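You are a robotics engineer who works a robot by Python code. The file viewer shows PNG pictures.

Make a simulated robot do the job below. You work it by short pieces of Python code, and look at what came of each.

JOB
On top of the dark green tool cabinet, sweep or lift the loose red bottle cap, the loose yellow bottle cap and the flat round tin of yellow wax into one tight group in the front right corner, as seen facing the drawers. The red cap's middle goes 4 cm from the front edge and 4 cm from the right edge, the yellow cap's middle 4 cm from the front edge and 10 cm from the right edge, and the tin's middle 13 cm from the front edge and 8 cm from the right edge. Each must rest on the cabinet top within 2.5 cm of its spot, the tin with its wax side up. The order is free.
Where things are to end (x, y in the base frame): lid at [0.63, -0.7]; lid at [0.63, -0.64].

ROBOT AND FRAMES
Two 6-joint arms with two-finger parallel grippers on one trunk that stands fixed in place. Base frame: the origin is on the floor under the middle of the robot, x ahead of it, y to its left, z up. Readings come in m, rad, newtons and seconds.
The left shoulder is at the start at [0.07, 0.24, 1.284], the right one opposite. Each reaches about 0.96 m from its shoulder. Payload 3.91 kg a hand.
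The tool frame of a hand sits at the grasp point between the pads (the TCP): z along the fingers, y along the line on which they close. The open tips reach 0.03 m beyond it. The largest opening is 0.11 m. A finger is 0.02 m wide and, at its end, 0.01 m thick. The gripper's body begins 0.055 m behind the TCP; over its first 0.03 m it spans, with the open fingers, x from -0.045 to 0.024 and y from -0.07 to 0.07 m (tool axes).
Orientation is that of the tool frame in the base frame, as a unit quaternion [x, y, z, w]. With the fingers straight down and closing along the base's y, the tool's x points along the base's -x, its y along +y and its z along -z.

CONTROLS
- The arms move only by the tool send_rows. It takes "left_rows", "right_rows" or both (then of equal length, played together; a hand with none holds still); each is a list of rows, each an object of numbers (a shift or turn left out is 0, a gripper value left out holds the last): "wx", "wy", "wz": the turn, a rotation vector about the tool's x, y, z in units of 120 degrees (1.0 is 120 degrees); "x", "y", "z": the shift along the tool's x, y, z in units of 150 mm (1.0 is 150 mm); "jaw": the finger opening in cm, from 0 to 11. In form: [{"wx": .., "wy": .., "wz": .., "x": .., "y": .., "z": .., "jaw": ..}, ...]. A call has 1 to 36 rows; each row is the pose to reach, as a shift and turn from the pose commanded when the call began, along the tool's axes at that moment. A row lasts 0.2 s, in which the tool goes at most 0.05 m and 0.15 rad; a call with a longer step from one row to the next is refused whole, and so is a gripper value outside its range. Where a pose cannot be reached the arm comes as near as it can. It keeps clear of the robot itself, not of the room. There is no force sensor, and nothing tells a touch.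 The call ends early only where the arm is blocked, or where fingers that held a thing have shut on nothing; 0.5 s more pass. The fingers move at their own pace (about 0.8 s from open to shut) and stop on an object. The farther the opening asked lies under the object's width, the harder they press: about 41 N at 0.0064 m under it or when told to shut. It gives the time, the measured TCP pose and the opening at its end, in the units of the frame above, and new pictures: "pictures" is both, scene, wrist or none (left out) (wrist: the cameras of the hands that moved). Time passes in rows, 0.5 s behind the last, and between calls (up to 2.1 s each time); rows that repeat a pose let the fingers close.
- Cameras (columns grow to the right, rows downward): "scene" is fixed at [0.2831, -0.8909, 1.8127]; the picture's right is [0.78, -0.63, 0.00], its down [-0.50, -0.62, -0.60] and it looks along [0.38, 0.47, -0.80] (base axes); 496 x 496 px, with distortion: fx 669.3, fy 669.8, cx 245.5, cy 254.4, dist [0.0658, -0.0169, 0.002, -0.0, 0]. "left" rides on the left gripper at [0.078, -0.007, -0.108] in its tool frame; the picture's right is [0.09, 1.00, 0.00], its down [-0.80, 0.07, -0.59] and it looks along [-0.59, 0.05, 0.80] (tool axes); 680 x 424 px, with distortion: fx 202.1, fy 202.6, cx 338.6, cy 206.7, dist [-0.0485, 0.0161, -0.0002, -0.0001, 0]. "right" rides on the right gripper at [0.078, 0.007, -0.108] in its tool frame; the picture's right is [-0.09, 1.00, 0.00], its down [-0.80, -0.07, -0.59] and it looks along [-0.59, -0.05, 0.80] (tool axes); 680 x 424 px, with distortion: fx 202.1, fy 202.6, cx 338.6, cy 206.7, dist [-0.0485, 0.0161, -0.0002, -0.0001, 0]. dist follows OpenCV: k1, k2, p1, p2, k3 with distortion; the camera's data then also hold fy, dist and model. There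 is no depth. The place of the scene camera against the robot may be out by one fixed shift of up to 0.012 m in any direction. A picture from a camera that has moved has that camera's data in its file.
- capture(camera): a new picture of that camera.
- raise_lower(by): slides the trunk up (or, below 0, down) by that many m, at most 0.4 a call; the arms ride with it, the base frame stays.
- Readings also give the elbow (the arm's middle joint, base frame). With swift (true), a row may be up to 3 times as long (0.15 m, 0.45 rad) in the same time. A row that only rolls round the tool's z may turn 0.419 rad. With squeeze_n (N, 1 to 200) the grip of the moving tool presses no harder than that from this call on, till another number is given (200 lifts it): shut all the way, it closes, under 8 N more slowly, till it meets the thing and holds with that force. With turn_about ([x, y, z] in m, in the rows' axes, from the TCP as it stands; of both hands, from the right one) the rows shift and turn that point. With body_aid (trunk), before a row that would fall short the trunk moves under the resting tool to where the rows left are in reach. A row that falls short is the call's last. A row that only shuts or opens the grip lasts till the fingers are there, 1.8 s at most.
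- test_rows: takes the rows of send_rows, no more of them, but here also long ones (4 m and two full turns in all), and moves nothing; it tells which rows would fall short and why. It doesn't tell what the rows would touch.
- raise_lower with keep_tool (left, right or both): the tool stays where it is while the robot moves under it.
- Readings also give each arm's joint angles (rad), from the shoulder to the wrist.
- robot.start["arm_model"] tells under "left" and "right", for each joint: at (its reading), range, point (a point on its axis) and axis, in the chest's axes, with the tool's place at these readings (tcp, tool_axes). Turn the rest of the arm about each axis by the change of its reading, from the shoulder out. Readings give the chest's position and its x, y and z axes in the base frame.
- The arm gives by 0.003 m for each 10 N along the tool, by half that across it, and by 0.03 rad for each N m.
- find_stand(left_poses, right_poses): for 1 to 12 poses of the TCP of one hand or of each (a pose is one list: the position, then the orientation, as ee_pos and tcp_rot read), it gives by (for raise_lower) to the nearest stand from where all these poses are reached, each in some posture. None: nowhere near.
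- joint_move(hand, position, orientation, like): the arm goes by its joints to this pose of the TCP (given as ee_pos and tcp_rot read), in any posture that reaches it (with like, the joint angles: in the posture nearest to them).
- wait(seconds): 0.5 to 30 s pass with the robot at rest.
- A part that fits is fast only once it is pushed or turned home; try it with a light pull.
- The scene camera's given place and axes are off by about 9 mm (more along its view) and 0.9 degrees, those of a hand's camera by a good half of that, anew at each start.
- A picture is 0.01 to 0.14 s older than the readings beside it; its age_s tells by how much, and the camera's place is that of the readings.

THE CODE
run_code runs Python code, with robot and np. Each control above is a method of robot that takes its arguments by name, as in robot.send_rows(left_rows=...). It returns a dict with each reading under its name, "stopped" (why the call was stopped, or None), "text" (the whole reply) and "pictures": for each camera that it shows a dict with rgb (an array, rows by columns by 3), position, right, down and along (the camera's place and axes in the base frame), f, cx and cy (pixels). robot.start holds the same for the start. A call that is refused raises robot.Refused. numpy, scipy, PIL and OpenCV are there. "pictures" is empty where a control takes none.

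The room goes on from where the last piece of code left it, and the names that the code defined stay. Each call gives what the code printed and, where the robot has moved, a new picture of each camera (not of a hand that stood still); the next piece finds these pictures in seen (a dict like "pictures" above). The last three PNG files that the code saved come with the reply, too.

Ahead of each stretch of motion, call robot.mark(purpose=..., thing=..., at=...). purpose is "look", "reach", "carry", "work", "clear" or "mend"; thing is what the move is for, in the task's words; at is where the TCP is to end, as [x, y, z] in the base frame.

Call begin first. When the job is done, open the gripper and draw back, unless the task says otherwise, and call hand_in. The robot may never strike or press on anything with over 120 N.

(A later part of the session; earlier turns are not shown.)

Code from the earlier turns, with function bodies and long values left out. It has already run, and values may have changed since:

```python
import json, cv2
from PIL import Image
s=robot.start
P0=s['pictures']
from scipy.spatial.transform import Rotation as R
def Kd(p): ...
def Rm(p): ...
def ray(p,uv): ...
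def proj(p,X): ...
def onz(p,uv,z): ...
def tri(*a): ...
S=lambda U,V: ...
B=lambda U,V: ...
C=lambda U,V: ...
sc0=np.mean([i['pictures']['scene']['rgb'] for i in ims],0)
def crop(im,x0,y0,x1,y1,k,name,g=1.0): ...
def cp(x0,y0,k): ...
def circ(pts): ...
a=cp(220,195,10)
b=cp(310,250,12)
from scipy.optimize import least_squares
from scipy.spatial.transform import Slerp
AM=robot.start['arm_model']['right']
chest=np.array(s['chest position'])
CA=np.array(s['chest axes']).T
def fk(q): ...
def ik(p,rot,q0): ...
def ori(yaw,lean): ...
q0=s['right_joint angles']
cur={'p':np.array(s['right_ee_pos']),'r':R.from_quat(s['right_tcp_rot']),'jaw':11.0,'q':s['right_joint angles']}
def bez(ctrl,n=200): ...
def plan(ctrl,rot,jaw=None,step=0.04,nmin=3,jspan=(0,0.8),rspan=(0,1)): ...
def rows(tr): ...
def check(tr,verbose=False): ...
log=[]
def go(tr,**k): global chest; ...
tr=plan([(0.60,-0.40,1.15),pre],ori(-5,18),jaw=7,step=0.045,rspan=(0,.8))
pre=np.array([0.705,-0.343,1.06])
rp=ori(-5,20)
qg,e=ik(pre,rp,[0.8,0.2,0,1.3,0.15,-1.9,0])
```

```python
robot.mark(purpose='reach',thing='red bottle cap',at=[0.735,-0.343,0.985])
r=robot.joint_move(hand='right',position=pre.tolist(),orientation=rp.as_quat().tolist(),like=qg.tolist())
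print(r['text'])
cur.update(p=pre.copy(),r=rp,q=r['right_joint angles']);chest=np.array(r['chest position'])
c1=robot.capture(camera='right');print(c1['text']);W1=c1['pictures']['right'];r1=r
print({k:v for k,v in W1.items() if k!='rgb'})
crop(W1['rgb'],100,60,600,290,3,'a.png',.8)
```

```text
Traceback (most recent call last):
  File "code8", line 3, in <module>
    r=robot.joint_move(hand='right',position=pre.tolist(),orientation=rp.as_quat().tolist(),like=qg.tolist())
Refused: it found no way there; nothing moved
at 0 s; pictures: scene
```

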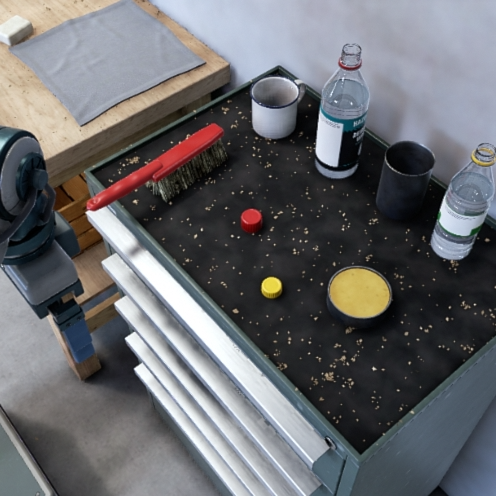

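```python
def jpath(qg,n,jaw,pend,rend):
    qs=np.array(cur['q']);p_s,r_s=fk(qs);dp=cur['p']-p_s;out=[]
    for i in range(1,n+1):
        t=i/n;u=3*t*t-2*t**3
        p,r=fk(qs*(1-u)+qg*u);out.append((p+dp*(1-u),r,float(cur['jaw']+(jaw-cur['jaw'])*min(1,t/0.8))))
    return out
for pre,rp in [(np.array([0.705,-0.343,1.06]),ori(-5,20)),(np.array([0.70,-0.343,1.045]),ori(-5,25))]:
    qg,e=ik(pre,rp,[0.8,0.2,0,1.3,0.15,-1.9,0]);print(qg)
    tr=jpath(qg,17,7,pre,rp)
    print(max(np.linalg.norm(a[0]-b[0]) for a,b in zip(tr,tr[1:])))
    t_=robot.test_rows(right_rows=rows(tr));print({k:v for k,v in t_.items()})
```

```text
[ 0.7692  0.2253  0.      1.542   0.1904 -1.9635  0.0626]
0.039082013704754934
{'stopped': None, 'text': 'right hand would fall short: row 12, 13, 14, 15, 16, 17 (row 12: joint 2 at its end (1 is at the shoulder); short by 0.016 m and 0.0 rad; another posture of the arm reaches the last pose; with body_aid the robot looks for a place from which the rows are in reach)', 'right hand would fall short': 'row 12, 13, 14, 15, 16, 17 (row 12: joint 2 at its end (1 is at the shoulder); short by 0.016 m and 0.0 rad; another posture of the arm reaches the last pose; with body_aid the robot looks for a place from which the rows are in reach)', 'pictures': {}}
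[ 0.6957  0.236   0.      1.612   0.2003 -1.8717  0.0777]
0.03866318891766146
{'stopped': None, 'text': 'right hand would fall short: row 12, 13, 14, 15, 16, 17 (row 12: joint 2 at its end (1 is at the shoulder); short by 0.013 m and 0.0 rad; another posture of the arm reaches the last pose; with body_aid the robot looks for a place from which the rows are in reach)', 'right hand would fall short': 'row 12, 13, 14, 15, 16, 17 (row 12: joint 2 at its end (1 is at the shoulder); short by 0.013 m and 0.0 rad; another posture of the arm reaches the last pose; with body_aid the robot looks for a place from which the rows are in reach)', 'pictures': {}}
at 0 s; pictures: scene
```

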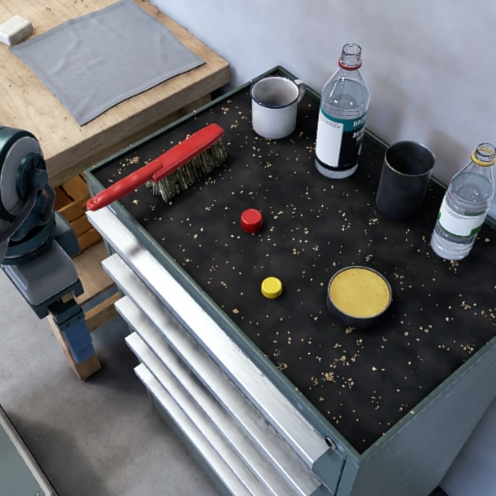

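```python
pre=np.array([0.70,-0.343,1.055]);rp=ori(-5,26)
qg,e=ik(pre,rp,[0.8,0.2,0,1.3,0.15,-1.9,0]);print(qg)
robot.mark(purpose='reach',thing='red bottle cap',at=[0.735,-0.343,0.985])
r=robot.joint_move(hand='right',position=pre.tolist(),orientation=rp.as_quat().tolist(),like=qg.tolist())
print(r['text'])
cur.update(p=pre.copy(),r=rp,q=r['right_joint angles']);chest=np.array(r['chest position'])
c1=robot.capture(camera='right');print(c1['text']);W1=c1['pictures']['right'];r1=r
print({k:v for k,v in W1.items() if k!='rgb'})
crop(W1['rgb'],100,60,600,290,3,'a.png',.8)
```

```text
[ 0.7037  0.2385  0.      1.6269  0.2023 -1.8768  0.0802]
Traceback (most recent call last):
  File "code10", line 5, in <module>
    r=robot.joint_move(hand='right',position=pre.tolist(),orientation=rp.as_quat().tolist(),like=qg.tolist())
Refused: it found no way there; nothing moved
at 0 s; pictures: scene
```

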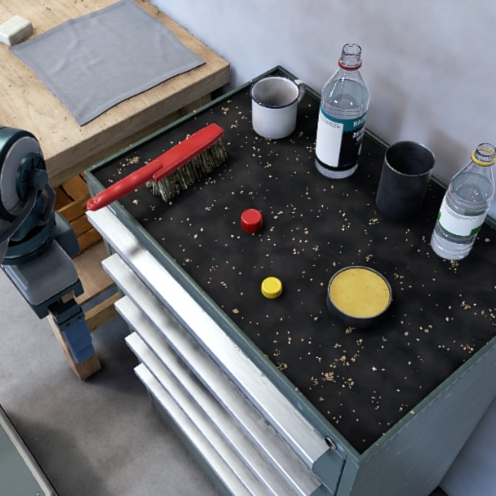

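```python
done=False
for pre,rp in [(np.array([0.685,-0.35,1.09]),ori(-5,26)),(np.array([0.66,-0.38,1.12]),ori(-5,28)),(np.array([0.63,-0.42,1.14]),ori(-5,28)),(np.array([0.58,-0.45,1.17]),ori(-5,28))]:
    qg,e=ik(pre,rp,[0.8,0.4,0,1.5,0.4,-1.9,0]);print(pre,qg)
    try:
        r=robot.joint_move(hand='right',position=pre.tolist(),orientation=rp.as_quat().tolist(),like=qg.tolist());done=True;break
    except robot.Refused as ex: print(ex)
if done:
    print(r['text'])
    cur.update(p=pre.copy(),r=rp,q=r['right_joint angles']);chest=np.array(r['chest position'])
    c1=robot.capture(camera='right');print(c1['text']);W1=c1['pictures']['right'];r1=r
    print({k:v for k,v in W1.items() if k!='rgb'})
    crop(W1['rgb'],100,60,600,290,3,'a.png',.8)
```

```text
[ 0.685 -0.35   1.09 ] [ 0.7359  0.2706  0.      1.6863  0.2404 -1.9664  0.0959]
it found no way there; nothing moved
[ 0.66 -0.38  1.12] [ 0.7312  0.3821  0.      1.7725  0.3646 -2.0039  0.1405]
it found no way there; nothing moved
[ 0.63 -0.42  1.14] [ 0.7124  0.5388  0.      1.8282  0.542  -2.0196  0.2028]
it found no way there; nothing moved
[ 0.58 -0.45  1.17] [ 0.6752  0.7435  0.      1.9354  0.7854 -2.0285  0.3288]
t: 2.8
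left_ee_pos: [0.3417, 0.3392, 1.1607]
left_tcp_rot: [0.0, 1.0, 0.001, 0.0]
left_finger_gap: 0.1099
left_joint angles: [-0.122, 2.365, 0.0, 2.47, -1.114, 0.888, -2.354]
left_elbow: [0.1273, 0.5285, 1.5732]
right_ee_pos: [0.5806, -0.4521, 1.1695]
right_tcp_rot: [0.042, 0.97, -0.011, 0.241]
right_finger_gap: 0.1101
right_joint angles: [-0.412, 2.393, 0.0, 1.944, 1.813, -0.485, 0.731]
right_elbow: [0.209, -0.5223, 1.5523]
trunk travel left (down, up): [-0.779, 0.161]
chest position: [0.0018, 0.0006, 1.2825]
chest axes: [[1.0, 0.0001, -0.002], [-0.0001, 1.0, 0.0004], [0.002, -0.0004, 1.0]]
taken
{'position': array([ 0.463 , -0.4345,  1.2275]), 'right': array([0.1618, 0.9861, 0.0385]), 'down': array([ 0.4244, -0.1048,  0.8994]), 'along': array([ 0.8909, -0.1291, -0.4355]), 'f': 202.1, 'cx': 338.6, 'cy': 206.7, 'fy': 202.6, 'dist': array([-0.0485,  0.0161, -0.0002, -0.0001,  0.    ]), 'model': 'radial', 'age_s': 0.019}
at 3 s; pictures: scene, right, a.png
```

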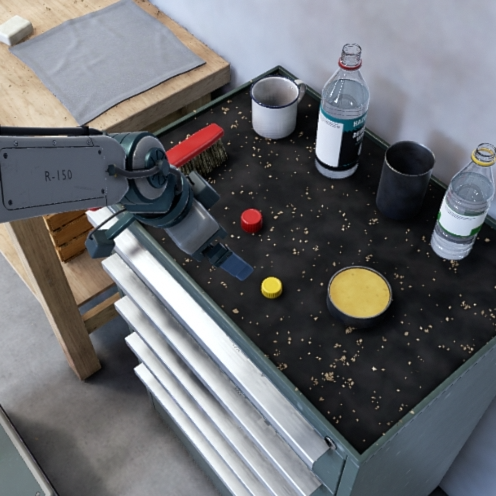

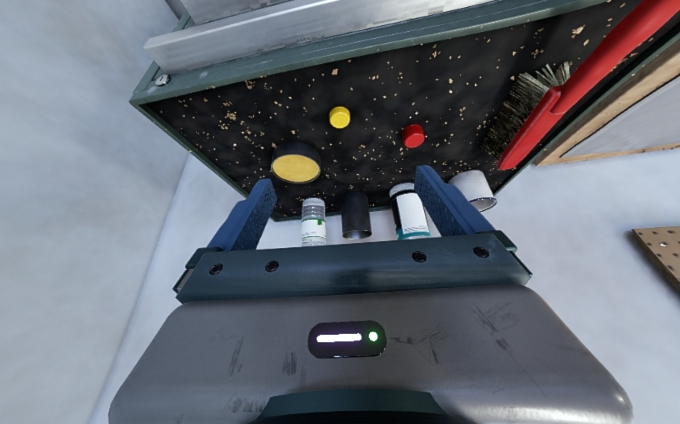

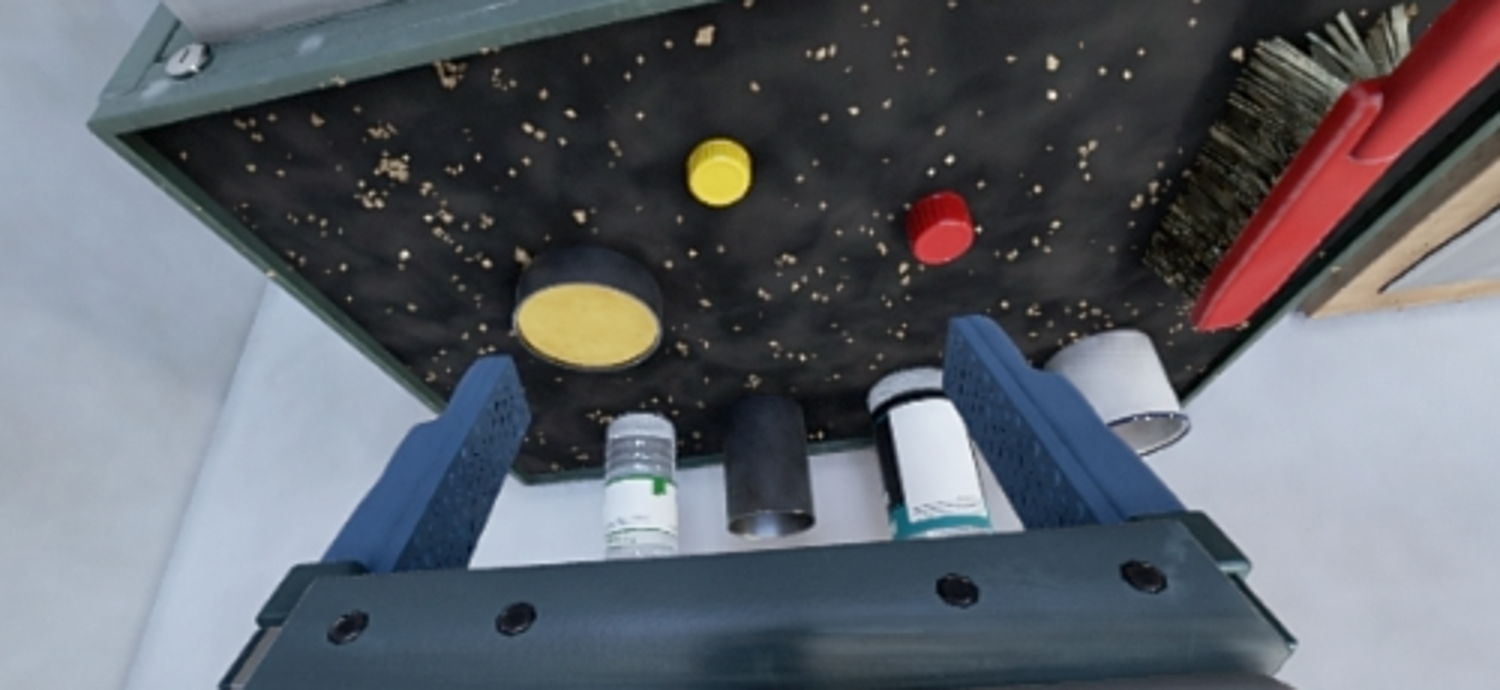

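```python
print(fk(np.array(cur['q']))[0])
UP=cur['q'];DN=[0.8,0.4,0,1.3,0.4,-1.8,0]
for z in (0.985,1.0,1.015,1.03,1.05):
    p=np.array([0.735,-0.343,z]);rr=ori(0,8)
    print(z,ik(p,rr,DN)[0],robot.find_stand(right_poses=[list(p)+list(rr.as_quat())])['text'])
for nm,p,yl in [('red',(0.735,-0.35,0.985),[(60,40),(90,45)]),('yel',(0.68,-0.463,0.985),[(0,10),(45,20),(70,15)]),('yelT',(0.625,-0.64,0.985),[(0,10),(45,20)]),('tin',(0.76,-0.56,0.985),[(0,25),(15,28),(25,30)]),('tinT',(0.712,-0.656,0.985),[(0,25),(15,28),(-25,25)])]:
    for y,l in yl:
        q,e=ik(np.array(p),ori(y,l),[-1,2.5,0,1.2,2.6,-.5,0]);print(nm,y,l,q,round(e,4))
```

```text
[ 0.5782 -0.4489  1.17  ]
0.985 [ 0.8303  0.1889  0.      1.2104  0.154  -1.906  -0.0703] by: 0.0
1.0 [ 0.8478  0.1902  0.      1.222   0.1544 -1.9349 -0.0693] by: 0.0
1.015 [ 0.8662  0.1914  0.      1.2318  0.1546 -1.9631 -0.0686] by: 0.0
1.03 [ 0.8856  0.1924  0.      1.24    0.1545 -1.9905 -0.0681] by: 0.0
1.05 [ 0.9128  0.1933  0.      1.2481  0.1538 -2.0258 -0.068 ] by: 0.1
red 60 40 [-1.2272  2.7445  0.      1.1933  3.99   -0.7855 -2.074 ] 0.0
red 90 45 [-1.4259  2.7724  0.      0.7772  3.8381 -1.3274 -2.2434] 0.0
yel 0 10 [-1.0893  2.688   0.      1.3394  2.8741 -0.5244 -0.2021] 0.0
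yel 45 20 [-1.1016  2.6001  0.      1.3036  3.3227 -0.5851 -1.4361] 0.0
yel 70 15 [-1.1533  2.6424  0.      1.1818  3.2328 -0.7917 -1.7463] 0.0
yelT 0 10 [-1.0882  2.3682  0.      1.1523  2.7946 -0.672  -0.4735] 0.0
yelT 45 20 [-1.1424  2.3172  0.      1.0408  3.1948 -0.8285 -1.5988] 0.0
tin 0 25 [-1.2634  2.6075  0.      0.9656  3.2791 -0.4979 -0.6514] 0.0
tin 15 28 [-1.2859  2.5765  0.      0.9229  3.5173 -0.5856 -1.1168] 0.0
tin 25 30 [-1.3189  2.5617  0.      0.861   3.6273 -0.6951 -1.3621] 0.0
tinT 0 25 [-1.2654  2.4442  0.      0.8983  3.2959 -0.5772 -0.8227] 0.0
tinT 15 28 [-1.3059  2.4221  0.      0.8275  3.5032 -0.6985 -1.2375] 0.0
tinT -25 25 [-1.2311  2.4825  0.      0.9835  2.8935 -0.4415 -0.0369] 0.0
at 3 s; pictures: scene
```

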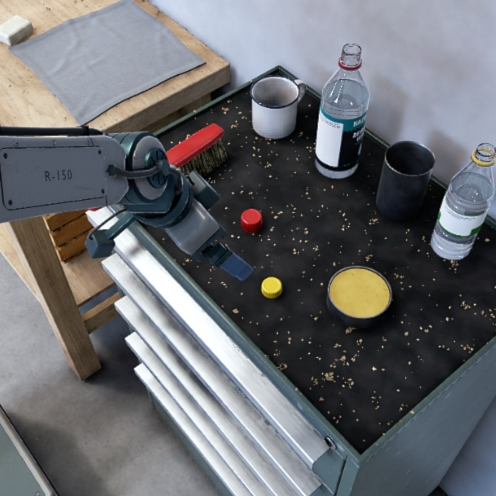

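```python
from scipy import ndimage as ni
from scipy.spatial import cKDTree
def avg(cam,n=5):
    L=[robot.capture(camera=cam)['pictures'][cam] for _ in range(n)];p=dict(L[-1]);p['rgb']=np.mean([l['rgb'] for l in L],0);return p
W1=avg('right')
ps=dict(P0['scene']);ps['rgb']=sc0
def specks(p,thr=14):
    im=np.array(p['rgb'],float);g=im.mean(2);bg=ni.median_filter(g,11);d=ni.gaussian_filter(g-bg,0.8)
    m=(d==ni.maximum_filter(d,5))&(d>thr)&(bg<75)&(im[...,0]>im[...,2]+3)&(im[...,0]<im[...,1]*1.4)
    out=[]
    for v,u in zip(*np.nonzero(m)):
        if v<3 or u<3 or v>g.shape[0]-4 or u>g.shape[1]-4: continue
        w=np.clip(d[v-2:v+3,u-2:u+3]-0.3*d[v,u],0,None);c=ni.center_of_mass(w);uv=(u-2+c[1],v-2+c[0])
        X=onz(p,uv,0.95)
        if 0.61<X[0]<0.9 and -0.72<X[1]<-0.24: out.append(uv)
    return np.array(out)
views=[ps,P0['right'],W1]
SP=[specks(p) for p in views];print([len(x) for x in SP])
import matplotlib;matplotlib.use('Agg');import matplotlib.pyplot as plt
plt.figure(figsize=(13,9))
for p,sp,m in zip(views,SP,'o+x'):
    X=np.array([onz(p,u,0.945) for u in sp]);plt.plot(-X[:,1],X[:,0],m,mfc='none')
plt.axis('equal');plt.savefig('a.png')
```

```text
[219, 37, 157]
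Traceback (most recent call last):
  File "code13", line 20, in <module>
    import matplotlib;matplotlib.use('Agg');import matplotlib.pyplot as plt
    ^^^^^^^^^^^^^^^^^
ModuleNotFoundError: No module named 'matplotlib'
at 3 s; pictures: none, as the robot has not moved
```

```python
def match(XA,XB,rng=0.035):
    # XA reference (n,2), XB others; vote for shift, then affine ICP
    D=(XA[:,None]-XB[None]).reshape(-1,2);D=D[np.abs(D).max(1)<rng]
    T=cKDTree(D);cnt=np.array([len(x) for x in T.query_ball_point(D,0.003)]);sh=D[cnt.argmax()]
    Y=XB+sh;TA=cKDTree(XA)
    for th in (0.004,0.004,0.003,0.003,0.002,0.002):
        d,i=TA.query(Y);ok=d<th
        M=np.linalg.lstsq(np.c_[XB[ok],np.ones(ok.sum())],XA[i[ok]],rcond=None)[0];Y=np.c_[XB,np.ones(len(XB))]@M
    d,i=TA.query(Y);ok=d<0.0018
    print('shift',sh,'n',ok.sum(),'of',len(XB),'rms',np.sqrt((d[ok]**2).mean()).round(5),M[:2].ravel())
    return i[ok],np.nonzero(ok)[0]
def rays_cam(p,uv):
    K,d=Kd(p);n=cv2.undistortPointsIter(np.array(uv,float).reshape(-1,1,2),K,d,None,None,(3,100,1e-9)).reshape(-1,2);return np.c_[n,np.ones(len(n))]
def adj(p,x):
    M=Rm(p);q=dict(p);q['position']=np.array(p['position'])+M@x[:3];M2=M@R.from_rotvec(x[3:6]).as_matrix();q['right'],q['down'],q['along']=M2.T;return q
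def plane(p,n,z):
    v=n@Rm(p).T;o=p['position'];return (o+v*((z-o[2])/v[:,2])[:,None])[:,:2]
NS=rays_cam(ps,SP[0]);WV=[]
cal={'s':np.zeros(6),'w':np.zeros(6),'z':0.945}
def addview(p):
    sp=specks(p);n=rays_cam(p,sp)
    i,j=match(plane(adj(ps,cal['s']),NS,cal['z']),plane(adj(p,cal['w']),n,cal['z']));WV.append((p,n[j],i))
addview(P0['right']);addview(W1)
def BA():
    def f(x):
        xs,xw,z=x[:6],x[6:12],x[12];res=[xs[:3]/0.009,xs[3:]/0.01,xw[:3]/0.003,xw[3:]/0.006]
        XS=plane(adj(ps,xs),NS,z)
        for k,(p,n,i) in enumerate(WV):
            e=x[13+6*k:19+6*k];res+= [e[:3]/0.0006,e[3:]/0.002]
            res.append(((plane(adj(p,xw+e),n,z)-XS[i])/0.0008).ravel())
        return np.concatenate(res)
    x0=np.r_[cal['s'],cal['w'],cal['z'],np.zeros(6*len(WV))];r=least_squares(f,x0,x_scale=0.01)
    sd=np.sqrt(np.diag(np.linalg.inv(r.jac.T@r.jac)));cal.update(s=r.x[:6],w=r.x[6:12],z=r.x[12],e=r.x[13:].reshape(-1,6))
    print(cal,'sd',sd[:13],'rms',np.sqrt((r.fun**2).mean()))
BA()
def objs():
    pa=adj(ps,cal['s']);Z=cal['z'];o={}
    for nm,f,top,h in [('red',a,[(208,220),(315,133),(422,215),(315,300)],.021),('yel',a,[(413,905),(515,816),(622,905),(517,992)],.0125),('tin',b,[(208,480),(570,187),(985,530),(630,826),(320,272),(880,750)],.027)]:
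        c,d=circ([onz(pa,f(*q),Z+h) for q in top]);o[nm]=c;print(nm,c,round(d,4))
    print('corners',[onz(pa,S(*q)[1],Z+0.01) for q in [(255,514),(1081,1388),(838,197),(1487,1030)]]);return o
a=cp(220,195,10);b=cp(310,250,12)
O=objs()
crop(W1['rgb'],255,90,445,200,8,'a.png',.7)
```

```text
shift [-0.0136  0.0007] n 25 of 37 rms 0.0009 [ 0.9826  0.0078 -0.0078  0.9664]
shift [-0.0135 -0.0089] n 28 of 157 rms 0.00096 [ 0.9649  0.0006 -0.0051  0.9911]
{'s': array([ 0.0119, -0.0171, -0.0221, -0.0082, -0.0023,  0.0013]), 'w': array([ 0.0008,  0.0036,  0.005 ,  0.0102, -0.003 , -0.0098]), 'z': np.float64(0.9387140264167603), 'e': array([[ 0.0001, -0.0002,  0.0006, -0.0005, -0.0003,  0.0016],
       [-0.    ,  0.0004, -0.0004,  0.0017, -0.    , -0.0027]])} sd [0.0049 0.005  0.0051 0.0042 0.0051 0.0038 0.0029 0.0028 0.0023 0.0037
 0.0031 0.003  0.0048] rms 0.9685627440822989
red [ 0.7615 -0.3334] 0.0369
yel [ 0.7004 -0.4588] 0.0336
tin [ 0.7924 -0.5615] 0.0992
corners [array([ 0.6005, -0.0524,  0.9487]), array([ 0.6083, -0.7493,  0.9487]), array([ 1.0719, -0.0479,  0.9487]), array([ 0.8934, -0.7481,  0.9487])]
at 3 s; pictures: a.png
```

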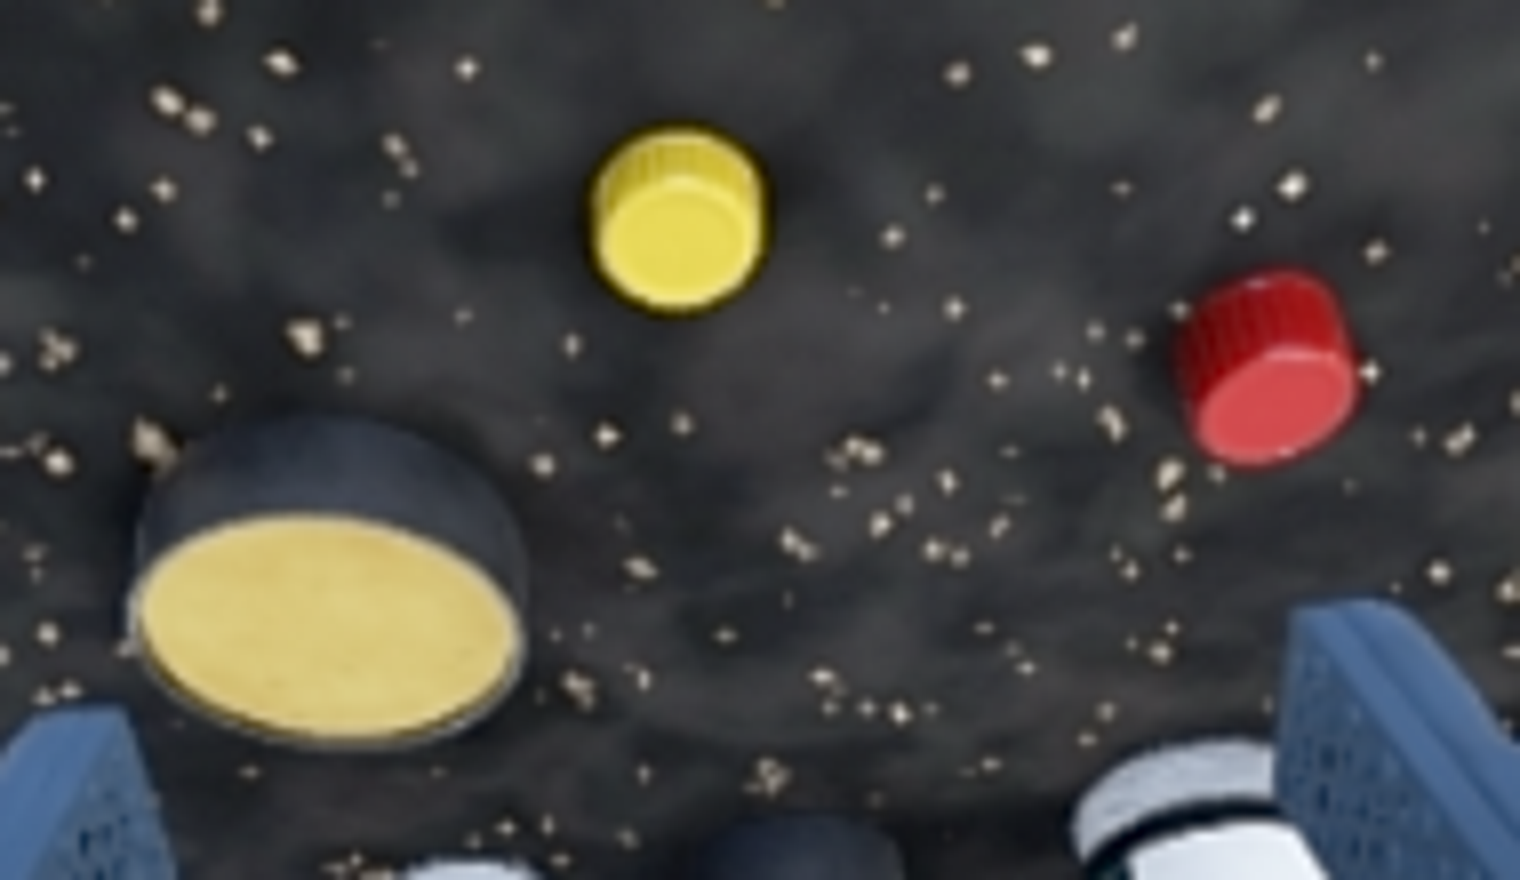

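```python
w=cp(100,60,3)
seed=[((707,933),(705,35)),((988,1130),(392,168)),((1123,1107),(403,255)),((947,956),(580,216)),((587,709),(1051,62)),((697,708),(940,130)),((1122,663),(753,381))]
for u,v in seed: print(tri(S(*u),(W1,w(*v))))
def addview(p,seed=None):
    sp=specks(p);n=rays_cam(p,sp);XA=plane(adj(ps,cal['s']),NS,cal['z']);pa=adj(p,cal['w']);XB=plane(pa,n,cal['z']);TA=cKDTree(XA)
    if seed is not None:
        A=plane(adj(ps,cal['s']),rays_cam(ps,[q[0] for q in seed]),cal['z']);Bq=plane(pa,rays_cam(p,[q[1] for q in seed]),cal['z'])
        Ys=[np.c_[XB,np.ones(len(XB))]@np.linalg.lstsq(np.c_[Bq,np.ones(len(Bq))],A,rcond=None)[0]]
    else: Ys=[(XB-XB.mean(0))*k+XB.mean(0)+[dx,dy] for k in(.97,1,1.03) for dx in np.arange(-.009,.01,.003) for dy in np.arange(-.006,.007,.003)]
    best=None
    for Y in Ys:
        for th in (0.004,0.003,0.003,0.002,0.002,0.0015):
            d,i=TA.query(Y);ok=d<th
            if ok.sum()<6: break
            H,_=cv2.findHomography(XB[ok],XA[i[ok]],0)
            if H is None: break
            Y=cv2.perspectiveTransform(XB[None],H)[0]
        d,i=TA.query(Y);ok=d<0.0015
        if best is None or len(set(i[ok]))>best[0]: best=(len(set(i[ok])),i,ok,d)
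    _,i,ok,d=best;print('matched',ok.sum(),'of',len(XB),np.sqrt((d[ok]**2).mean()));WV.append((p,n[ok],i[ok]))
WV=[];cal={'s':np.zeros(6),'w':np.zeros(6),'z':0.95}
addview(P0['right'],[(S(*u)[1],B(*v)[1]) for u,v in [((707,933),(533,550)),((988,1130),(283,608)),((1123,1107),(259,667)),((947,956),(414,654)),((587,709),(772,581))]])
addview(W1,[(S(*u)[1],w(*v)) for u,v in seed])
BA();O=objs()
w8=cp(255,90,8);pa=adj(ps,cal['s']);wa=adj(W1,cal['w'])
print('yel top',tri((pa,a(517,903)),(wa,w8(677,243))));print('red top',tri((pa,a(315,215)),(wa,w8(1275,405))));print('tin top',tri((pa,b(597,503)),(wa,w8(330,632))))
print('corner',tri((pa,S(1081,1388)[1]),(wa,w(88,125))))
```

```text
(array([ 0.6195, -0.4561,  0.9463]), [0.0037, 0.0037])
(array([ 0.6503, -0.629 ,  0.9547]), [0.003, 0.003])
(array([ 0.7071, -0.6606,  0.9568]), [0.0031, 0.0031])
(array([ 0.7015, -0.5454,  0.9541]), [0.0043, 0.0043])
(array([ 0.6557, -0.3018,  0.953 ]), [0.005, 0.005])
(array([ 0.7063, -0.3354,  0.9345]), [0.0025, 0.0025])
(array([ 0.9027, -0.4675,  0.957 ]), [0.0035, 0.0035])
matched 25 of 37 0.0007445395874697323
matched 118 of 157 0.0005995821831316504
{'s': array([ 0.005 , -0.0118,  0.0014, -0.0013, -0.0065,  0.015 ]), 'w': array([-0.0006,  0.0007,  0.0007,  0.0006, -0.0008,  0.0048]), 'z': np.float64(0.9625329771732825), 'e': array([[ 0.0002, -0.0001,  0.0001, -0.0005, -0.0003, -0.0019],
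       [-0.0002,  0.0001, -0.0001,  0.0006,  0.0002,  0.0024]])} sd [0.0036 0.004  0.0046 0.0029 0.0036 0.0032 0.0029 0.0028 0.0022 0.0025
 0.0028 0.0026 0.0045] rms 0.576753702281979
red [ 0.7413 -0.3408] 0.0352
yel [ 0.6816 -0.4601] 0.0321
tin [ 0.7672 -0.5598] 0.0944
corners [array([ 0.5917, -0.067 ,  0.9725]), array([ 0.5904, -0.7366,  0.9725]), array([ 1.0417, -0.0685,  0.9725]), array([ 0.8602, -0.738 ,  0.9725])]
yel top (array([ 0.6819, -0.4597,  0.9741]), [0.0001, 0.0001])
red top (array([ 0.7423, -0.3397,  0.9816]), [0.0003, 0.0003])
tin top (array([ 0.7675, -0.5597,  0.9875]), [0.0004, 0.0004])
corner (array([ 0.592 , -0.7361,  0.9705]), [0.0008, 0.0008])
at 3 s; pictures: none, as the robot has not moved
```

```python
for nm,g,rp,back in [('tin',np.r_[O['tin'],0.975],ori(-25,28),0.11),('yel',np.r_[O['yel'],0.97],ori(-15,28),0.10)]:
    pre=g-rp.as_matrix()[:,2]*back
    qg,e=ik(pre,rp,DN);print(nm,pre,qg,ik(pre,rp,cur['q'])[0])
    for t in np.linspace(0,1,9):
        q=np.array(cur['q'])*(1-t)+qg*t;p,r=fk(q);print(round(t,2),p,r.as_matrix()[:,2],r.as_matrix()[:,1])
```

```text
tin [ 0.7204 -0.538   1.0721] [ 0.7994  0.5378  0.      1.3431  0.3085 -1.6973  0.2453] [-0.9511  2.6038  0.      1.343   2.3617 -0.3719  0.5858]
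0.0 [ 0.5782 -0.4489  1.17  ] [ 0.4689 -0.0413 -0.8823] [ 0.0844  0.9964 -0.0018]
0.12 [ 0.5816 -0.528   1.2068] [ 0.5683 -0.1088 -0.8156] [ 0.1235  0.9913 -0.0461]
0.25 [ 0.5761 -0.6019  1.2211] [ 0.6303 -0.187  -0.7535] [ 0.1971  0.9773 -0.0777]
0.38 [ 0.5703 -0.662   1.2114] [ 0.6519 -0.2612 -0.7119] [ 0.2871  0.9539 -0.0871]
0.5 [ 0.5726 -0.7     1.1813] [ 0.6387 -0.3149 -0.7021] [ 0.3729  0.9248 -0.0755]
0.62 [ 0.5898 -0.7089  1.1397] [ 0.6015 -0.335  -0.7252] [ 0.4377  0.8977 -0.0517]
0.75 [ 0.6237 -0.6844  1.0992] [ 0.5505 -0.3164 -0.7725] [ 0.4706  0.8819 -0.0259]
0.88 [ 0.6703 -0.6262  1.0731] [ 0.4913 -0.2652 -0.8296] [ 0.4663  0.8846 -0.0067]
1.0 [ 0.7204 -0.538   1.0721] [ 0.4255 -0.1984 -0.8829] [ 0.4226  0.9063 -0.    ]
yel [ 0.6363 -0.448   1.0583] [ 0.5605  0.5501  0.      1.7758  0.4436 -1.842   0.3096] [-0.7972  2.5914  0.      1.7757  1.528  -0.2596  1.3042]
0.0 [ 0.5782 -0.4489  1.17  ] [ 0.4689 -0.0413 -0.8823] [ 0.0844  0.9964 -0.0018]
0.12 [ 0.5638 -0.5063  1.1782] [ 0.5045 -0.0782 -0.8598] [ 0.0976  0.9947 -0.0332]
0.25 [ 0.5512 -0.5526  1.171 ] [ 0.5327 -0.1168 -0.8382] [ 0.1232  0.9906 -0.0598]
0.38 [ 0.5446 -0.5841  1.1514] [ 0.5497 -0.1528 -0.8213] [ 0.1581  0.9844 -0.0773]
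0.5 [ 0.547  -0.5979  1.1239] [ 0.5535 -0.1806 -0.813 ] [ 0.1968  0.9769 -0.083 ]
0.62 [ 0.5595 -0.5916  1.0946] [ 0.5443 -0.1946 -0.816 ] [ 0.2323  0.9696 -0.0763]
0.75 [ 0.5811 -0.564   1.0698] [ 0.5235 -0.1904 -0.8305] [ 0.2581  0.9644 -0.0584]
0.88 [ 0.6085 -0.5156  1.056 ] [ 0.4929 -0.1656 -0.8542] [ 0.2684  0.9628 -0.0319]
1.0 [ 0.6363 -0.448   1.0583] [ 0.4535 -0.1215 -0.8829] [0.2588 0.9659 0.    ]
at 3 s; pictures: none, as the robot has not moved
```

```python
def jm(pre,rp):
    global chest
    qg,e=ik(pre,rp,DN);print(pre,qg,'up:',ik(pre,rp,UP)[0])
    try: r=robot.joint_move(hand='right',position=pre.tolist(),orientation=rp.as_quat().tolist(),like=qg.tolist())
    except robot.Refused as ex: print(ex);return None
    print(r['text']);cur.update(p=pre.copy(),r=rp,q=r['right_joint angles']);chest=np.array(r['chest position']);return r
robot.mark(purpose='reach',thing='yellow bottle cap',at=[0.675,-0.458,0.996])
rp=ori(-20,28);pre=np.r_[O['yel'],0.97]-rp.as_matrix()[:,2]*0.10
r=jm(pre,rp)
```

```text
[ 0.6375 -0.4441  1.0583] [ 0.5707  0.5145  0.      1.778   0.3675 -1.8706  0.368 ] up: [-0.8056  2.627   0.      1.7779  1.4965 -0.2889  1.4471]
it found no way there; nothing moved
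at 3 s; pictures: scene
```

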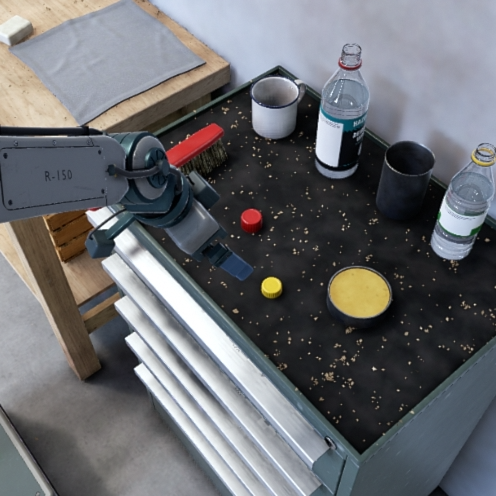

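```python
for nm,g,rp,back in [('yellow bottle cap',np.r_[O['yel'],0.975],ori(-20,35),0.09),('tin of yellow wax',np.r_[O['tin'],0.975],ori(-28,28),0.10),('yellow bottle cap',np.r_[O['yel'],0.985],ori(-20,44),0.085)]:
    robot.mark(purpose='reach',thing=nm,at=[g[0]-0.007,g[1],0.996])
    r=jm(g-rp.as_matrix()[:,2]*back,rp)
    if r: print(nm);break
```

```text
[ 0.6331 -0.4425  1.0487] [ 0.4838  0.5302  0.      1.8518  0.3354 -1.7401  0.4008] up: [-0.8224  2.6113  0.      1.8517  0.8327 -0.3467  2.0878]
it found no way there; nothing moved
[ 0.7257 -0.5377  1.0633] [ 0.8028  0.5179  0.      1.3176  0.2646 -1.6812  0.2852] up: [-0.9829  2.6236  0.      1.3175  2.3461 -0.3772  0.6658]
t: 8.2
left_ee_pos: [0.3416, 0.3396, 1.1602]
left_tcp_rot: [0.0, 1.0, 0.001, 0.0]
left_finger_gap: 0.1099
left_joint angles: [-0.122, 2.36, 0.0, 2.473, -1.121, 0.89, -2.349]
left_elbow: [0.1253, 0.5288, 1.5709]
right_ee_pos: [0.7272, -0.5375, 1.0625]
right_tcp_rot: [0.236, 0.941, -0.058, 0.237]
right_finger_gap: 0.1101
right_joint angles: [0.792, 0.52, 0.0, 1.335, 0.269, -1.682, 0.295]
right_elbow: [0.3357, -0.4439, 1.0513]
trunk travel left (down, up): [-0.779, 0.161]
chest position: [0.0038, -0.0007, 1.2842]
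chest axes: [[1.0, 0.0001, -0.0027], [-0.0001, 1.0, 0.0], [0.0027, 0.0, 1.0]]
tin of yellow wax
at 8 s; pictures: scene, right
```

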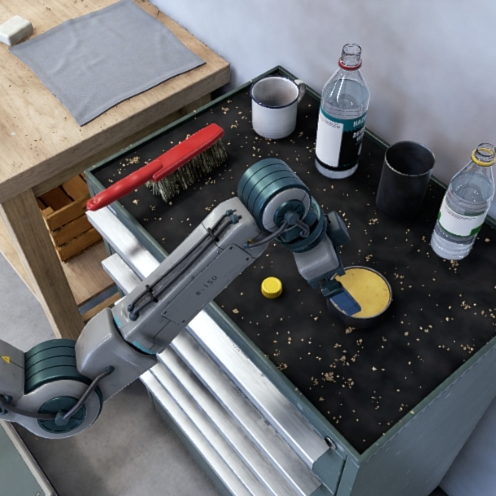

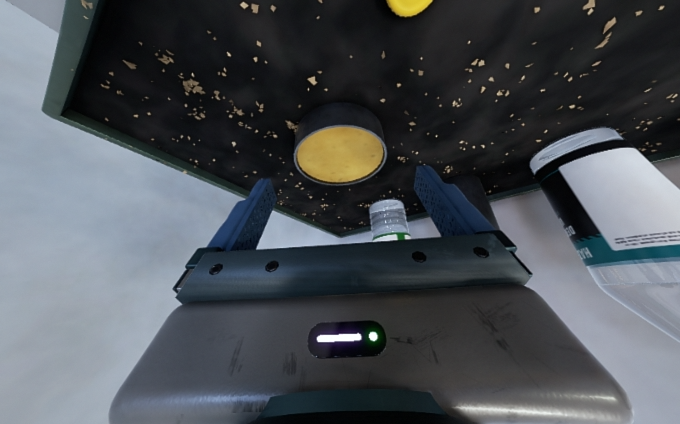

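```python
r2=r;W2=avg('right');addview(W2);BA();O=objs()
def mask_circle(p,z,kind):
    im=np.array(p['rgb'],float);k=4;big=cv2.resize(im,None,fx=k,fy=k,interpolation=cv2.INTER_CUBIC)
    m=(np.minimum(big[...,0],big[...,1])-big[...,2])>35
    lab,n=ni.label(m);u=proj(p,np.r_[kind,z])[0];l=lab[int(u[1]*k),int(u[0]*k)]
    c=max(cv2.findContours((lab==l).astype(np.uint8),cv2.RETR_EXTERNAL,cv2.CHAIN_APPROX_NONE)[0],key=len).reshape(-1,2)
    return circ(plane(p,rays_cam(p,(c+.5)/k-.5),z))
for h in(.02,.025,.03):
    print(h,[mask_circle(p,cal['z']+h,O['tin']) for p in (adj(ps,cal['s']),adj(W1,cal['w']+cal['e'][1]),adj(W2,cal['w']+cal['e'][2]))])
def overlay(p,r,name,box=(220,90,470,260),k=6,extra=[]):
    x0,y0,x1,y1=box;im=(np.clip(np.array(p['rgb'],float)[y0:y1,x0:x1]/255,0,1)**.65*255).astype(np.uint8);im=cv2.resize(im,None,fx=k,fy=k,interpolation=cv2.INTER_CUBIC)
    Rr=R.from_quat(r['right_tcp_rot']);g=r['right_finger_gap']/2
    pts=[np.array(r['right_ee_pos'])+Rr.apply([x,y,z]) for x in(-.01,.01) for y in(-g,g) for z in (0.03,0)]+list(extra)
    for u in proj(p,np.array(pts)): cv2.circle(im,(int((u[0]+.5-x0)*k),int((u[1]+.5-y0)*k)),3,(0,255,0),-1)
    Image.fromarray(im).save(name)
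def ring(c,d,z,n=16): return [np.array([c[0]+d/2*np.cos(t),c[1]+d/2*np.sin(t),z]) for t in np.linspace(0,2*np.pi,n,endpoint=False)]
overlay(adj(W2,cal['w']),r2,'a.png',extra=ring(O['tin'],.0945,cal['z'])+ring(O['tin'],.0945,cal['z']+.026))
overlay(adj(avg('scene'),cal['s']),r2,'b.png',box=(290,230,410,340),k=8)
```

```text
matched 113 of 188 0.000626622048348648
{'s': array([ 0.0073, -0.0109,  0.0023, -0.0008, -0.0068,  0.0142]), 'w': array([-0.0041,  0.0026,  0.0011,  0.0015,  0.0005,  0.0051]), 'z': np.float64(0.9652254101076112), 'e': array([[ 0.0002,  0.0001,  0.0001, -0.0018, -0.0004, -0.0026],
       [ 0.0001,  0.0004,  0.    , -0.0004,  0.0002,  0.0021],
       [-0.0004, -0.0004, -0.0001,  0.0023,  0.0002,  0.001 ]])} sd [0.0026 0.0032 0.0026 0.0023 0.0026 0.0024 0.0022 0.0023 0.0019 0.0017
 0.0024 0.002  0.003 ] rms 0.5727082050684636
red [ 0.7411 -0.3442] 0.0351
yel [ 0.6817 -0.4631] 0.032
tin [ 0.7669 -0.5622] 0.094
corners [array([ 0.5919, -0.0716,  0.9752]), array([ 0.5911, -0.7385,  0.9752]), array([ 1.0402, -0.0725,  0.9752]), array([ 0.8598, -0.7396,  0.9752])]
0.02 [(array([ 0.7703, -0.5601]), np.float64(0.08760129717498202)), (array([ 0.7745, -0.5657]), np.float64(0.08861208484609001)), (array([ 0.7731, -0.5661]), np.float64(0.0895193762064864))]
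0.025 [(array([ 0.7674, -0.562 ]), np.float64(0.0870749716975661)), (array([ 0.7682, -0.5631]), np.float64(0.08679855870297538)), (array([ 0.7677, -0.563 ]), np.float64(0.0862873552051438))]
0.03 [(array([ 0.7645, -0.564 ]), np.float64(0.08654864622015222)), (array([ 0.7618, -0.5605]), np.float64(0.08498503255987162)), (array([ 0.7623, -0.5599]), np.float64(0.0830553342037673))]
at 8 s; pictures: a.png, b.png
```

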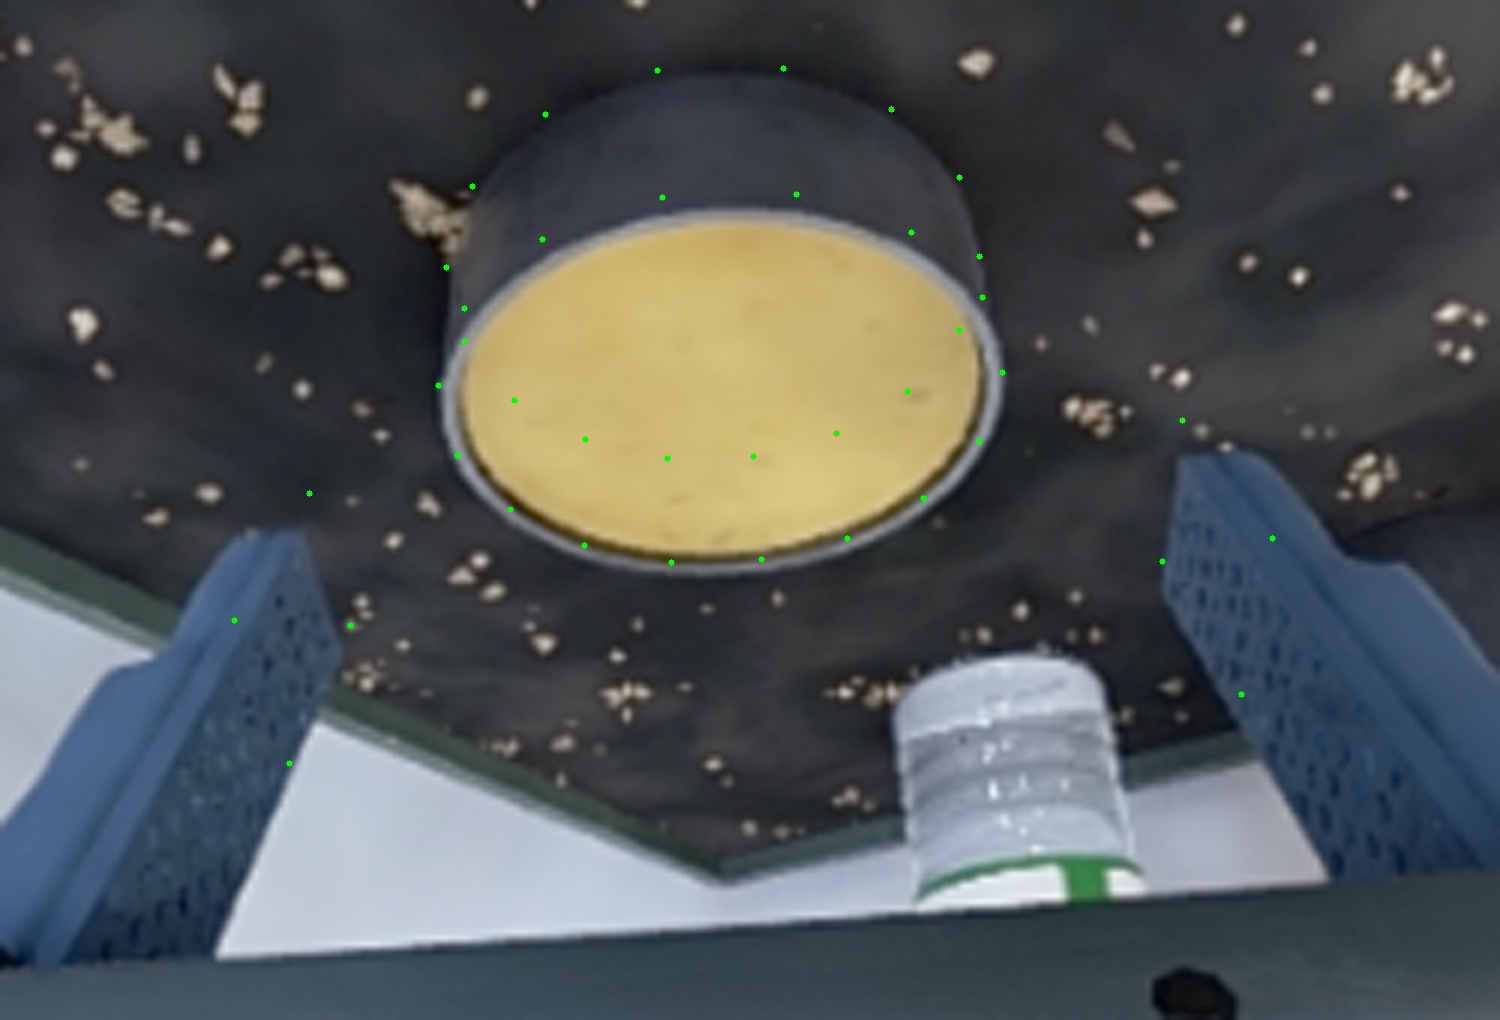

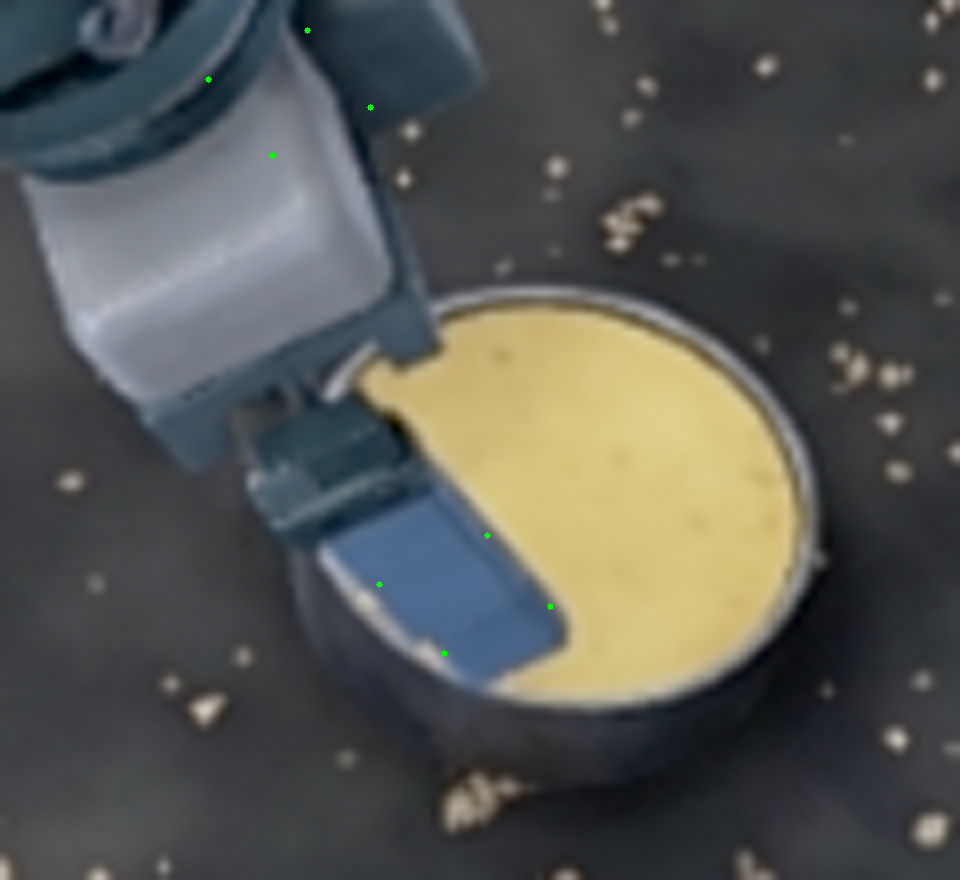

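```python
f6=cp(220,90,6);f8=cp(290,230,8)
TIPW=[((1,1),f6(1178,457)),((-1,1),f6(1163,592)),((1,-1),f6(302,530)),((-1,-1),f6(343,662))]
TIPS=[(r2,(-1,-1),f8(570,640)),(r2,(1,-1),f8(476,690))]
def BA():
    def f(x):
        xs,xw,z=x[:6],x[6:12],x[12];tz,hw,th=x[-3:];res=[xs[:3]/0.009,xs[3:]/0.01,xw[:3]/0.003,xw[3:]/0.006,[(tz-.03)/.001,(hw-.01)/.001,(th-.01)/.002]]
        pa=adj(ps,xs);XS=plane(pa,NS,z)
        for k,(p,n,i) in enumerate(WV):
            e=x[13+6*k:19+6*k];res+= [e[:3]/0.0006,e[3:]/0.002]
            res.append(((plane(adj(p,xw+e),n,z)-XS[i])/0.0008).ravel())
        wa=adj(W2,xw)
        for (sx,sy),uv in TIPW: res.append((proj(wa,np.array(r2['right_ee_pos'])+R.from_quat(r2['right_tcp_rot']).apply([sx*hw,sy*.055,tz]))[0]-uv)/1.0)
        for rr,(sx,sy),uv in TIPS: res.append((proj(pa,np.array(rr['right_ee_pos'])+R.from_quat(rr['right_tcp_rot']).apply([sx*hw,sy*(rr['right_finger_gap']/2+th),tz]))[0]-uv)/1.5)
        return np.concatenate(res)
    x0=np.r_[cal['s'],cal['w'],cal['z'],np.zeros(6*len(WV)),.03,.01,.01];r=least_squares(f,x0,x_scale=0.01)
    sd=np.sqrt(np.diag(np.linalg.inv(r.jac.T@r.jac)));cal.update(s=r.x[:6],w=r.x[6:12],z=r.x[12],e=r.x[13:-3].reshape(-1,6))
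    print('s',cal['s'],'w',cal['w'],'z',round(cal['z'],4),'+-',round(sd[12],4),'tip',r.x[-3:],'rms',np.sqrt((r.fun**2).mean()))
BA();O=objs()
for h in(.025,.027):
    print(h,[mask_circle(p,cal['z']+h,O['tin']) for p in (adj(ps,cal['s']),adj(W1,cal['w']+cal['e'][1]),adj(W2,cal['w']+cal['e'][2]))])
```

```text
s [ 0.0064 -0.0083  0.0017 -0.0005 -0.0071  0.0139] w [-0.0036 -0.0017  0.0017  0.0017  0.001   0.0051] z 0.9601 +- 0.0013 tip [0.0295 0.0098 0.0103] rms 0.5738899427159393
red [ 0.7409 -0.3423] 0.0353
yel [ 0.6813 -0.4618] 0.0321
tin [ 0.767  -0.5614] 0.0945
corners [array([ 0.5909, -0.0684,  0.9701]), array([ 0.5903, -0.7387,  0.9701]), array([ 1.0415, -0.069 ,  0.9701]), array([ 0.8603, -0.7396,  0.9701])]
0.025 [(array([ 0.7675, -0.5612]), np.float64(0.08752146058704867)), (array([ 0.7683, -0.5624]), np.float64(0.08725307174207525)), (array([ 0.7679, -0.5623]), np.float64(0.08679813692879727))]
0.027 [(array([ 0.7663, -0.562 ]), np.float64(0.08731087136312837)), (array([ 0.7658, -0.5613]), np.float64(0.08652790179924992)), (array([ 0.7657, -0.5611]), np.float64(0.08550576336333))]
at 8 s; pictures: none, as the robot has not moved
```

```python
Z=0.960
def tcp_for(xy,h,rot,d=0.018): return np.r_[xy,Z+h]-d*rot.as_matrix()[:,2]
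rt=ori(-28,25);g=tcp_for([0.767,-0.562],0.020,rt)
tr=plan([g],rt,step=0.03,nmin=5);check(tr)
print(ik(tcp_for([0.72,-0.659],0.02,ori(-33,25)),ori(-33,25),DN))
robot.mark(purpose='reach',thing='tin of yellow wax',at=g.tolist())
tr+= [(g,rt,11.0),(g,rt,8.0)]
r=go(tr,squeeze_n=25)
```

```text
min [ 0.7975  0.479   0.      1.0408  0.2316 -1.6659  0.2221  0.    ] 
max [ 0.8495  0.5149  0.      1.3019  0.2636 -1.5048  0.2833  0.    ]
every row is in reach
(array([ 0.8058,  0.6434,  0.    ,  1.0088,  0.3552, -1.4658,  0.2215]), np.float64(2.5016902846904606e-15))
stopped None t 10.9 pos [0.7618, -0.5562, 0.9957] err [ 0.0015  0.0022 -0.0006] rot err [ 0.0001  0.0039 -0.0022] gap 0.0894 q [0.85, 0.478, 0.0, 1.049, 0.229, -1.517, 0.227] chest [ 0.0038 -0.0007  1.2842]
at 11 s; pictures: scene, right
```

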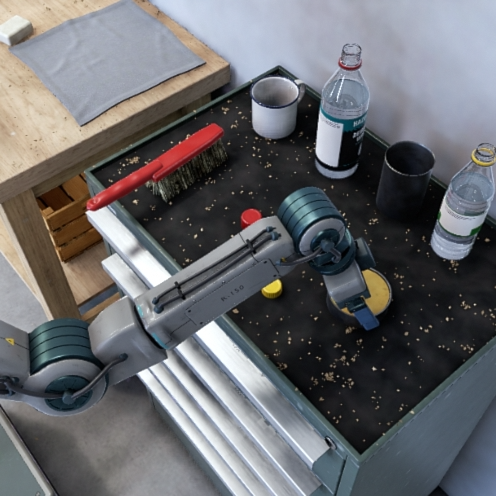

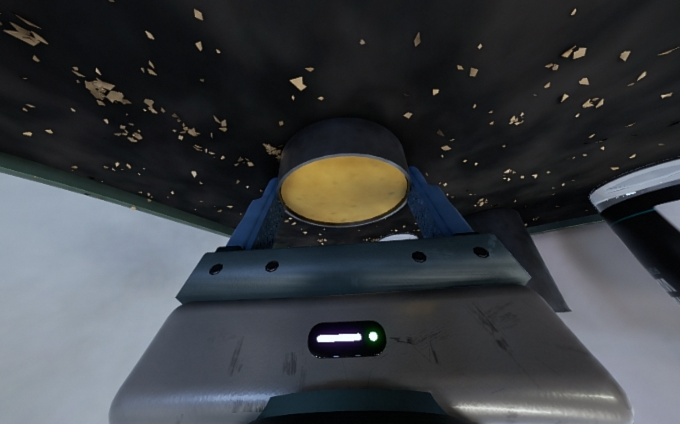

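```python
W3=avg('right')
rt2=ori(-33,25);g2=tcp_for([0.719,-0.659],0.0205,rt2)
tr=plan([cur['p']+[0,0,0.04],g2+[0,0,0.04],g2],rt2,step=0.022);check(tr)
robot.mark(purpose='carry',thing='tin of yellow wax',at=g2.tolist())
r=go(tr)
W4=avg('right');print(mask_circle(adj(W3,cal['w']),Z+.026,[0.767,-0.562]),mask_circle(adj(W4,cal['w']),Z+.026,[0.72,-0.66]))
```

```text
min [ 0.8028  0.4802  0.      1.0143  0.2307 -1.5526  0.2175  0.    ] 
max [ 0.8655  0.6464  0.      1.0659  0.3584 -1.4685  0.2267  0.    ]
every row is in reach
stopped stopped in row 10 (right hand): the held thing left the tool; the commanded pose is now the measured one t 13.6 pos [0.717, -0.6557, 1.0152] err [ 0.0044 -0.0008  0.0184] rot err [ 0.0363 -0.0416  0.0066] gap 0.0805 q [0.817, 0.665, 0.0, 1.035, 0.415, -1.475, 0.23] chest [ 0.0026 -0.      1.2838]
(array([ 0.7649, -0.5589]), np.float64(0.08305784011708413)) (array([ 0.7293, -0.6455]), np.float64(0.08146222500599065))
at 14 s; pictures: scene, right
```

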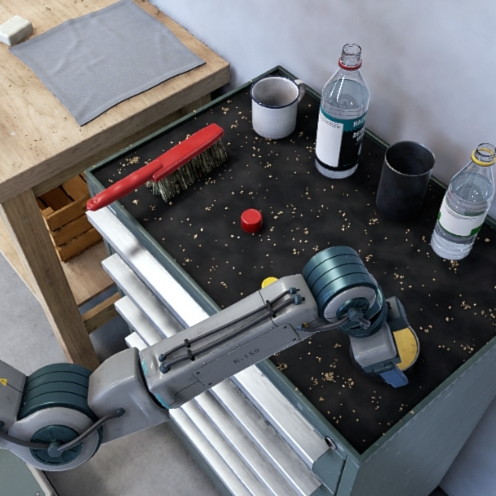

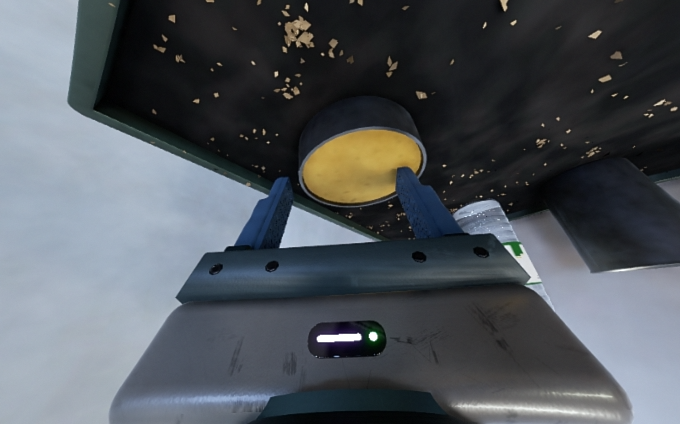

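```python
print(r['text'])
crop(W3['rgb'],220,90,470,260,5,'a.png',.6);crop(W4['rgb'],220,70,470,260,5,'b.png',.6);crop(avg('scene')['rgb'],330,280,450,410,8,'c.png',.6)
```

```text
t: 13.6
left_ee_pos: [0.3422, 0.338, 1.1591]
left_tcp_rot: [0.0, 1.0, 0.001, -0.001]
left_finger_gap: 0.1099
left_joint angles: [-0.126, 2.365, 0.0, 2.471, -1.115, 0.885, -2.353]
left_elbow: [0.1251, 0.528, 1.5711]
right_ee_pos: [0.717, -0.6557, 1.0152]
right_tcp_rot: [0.279, 0.933, -0.038, 0.222]
right_finger_gap: 0.0805
right_joint angles: [0.817, 0.665, 0.0, 1.035, 0.415, -1.475, 0.23]
right_elbow: [0.3195, -0.4931, 1.0772]
right joints allow a turn about the tool's z of: [2.793, -3.142]
trunk travel left (down, up): [-0.78, 0.16]
chest position: [0.0026, -0.0, 1.2838]
chest axes: [[1.0, -0.0006, -0.0021], [0.0006, 1.0, 0.0004], [0.0021, -0.0004, 1.0]]
stopped in row 10 (right hand): the held thing left the tool; the commanded pose is now the measured one
at 14 s; pictures: a.png, b.png, c.png
```

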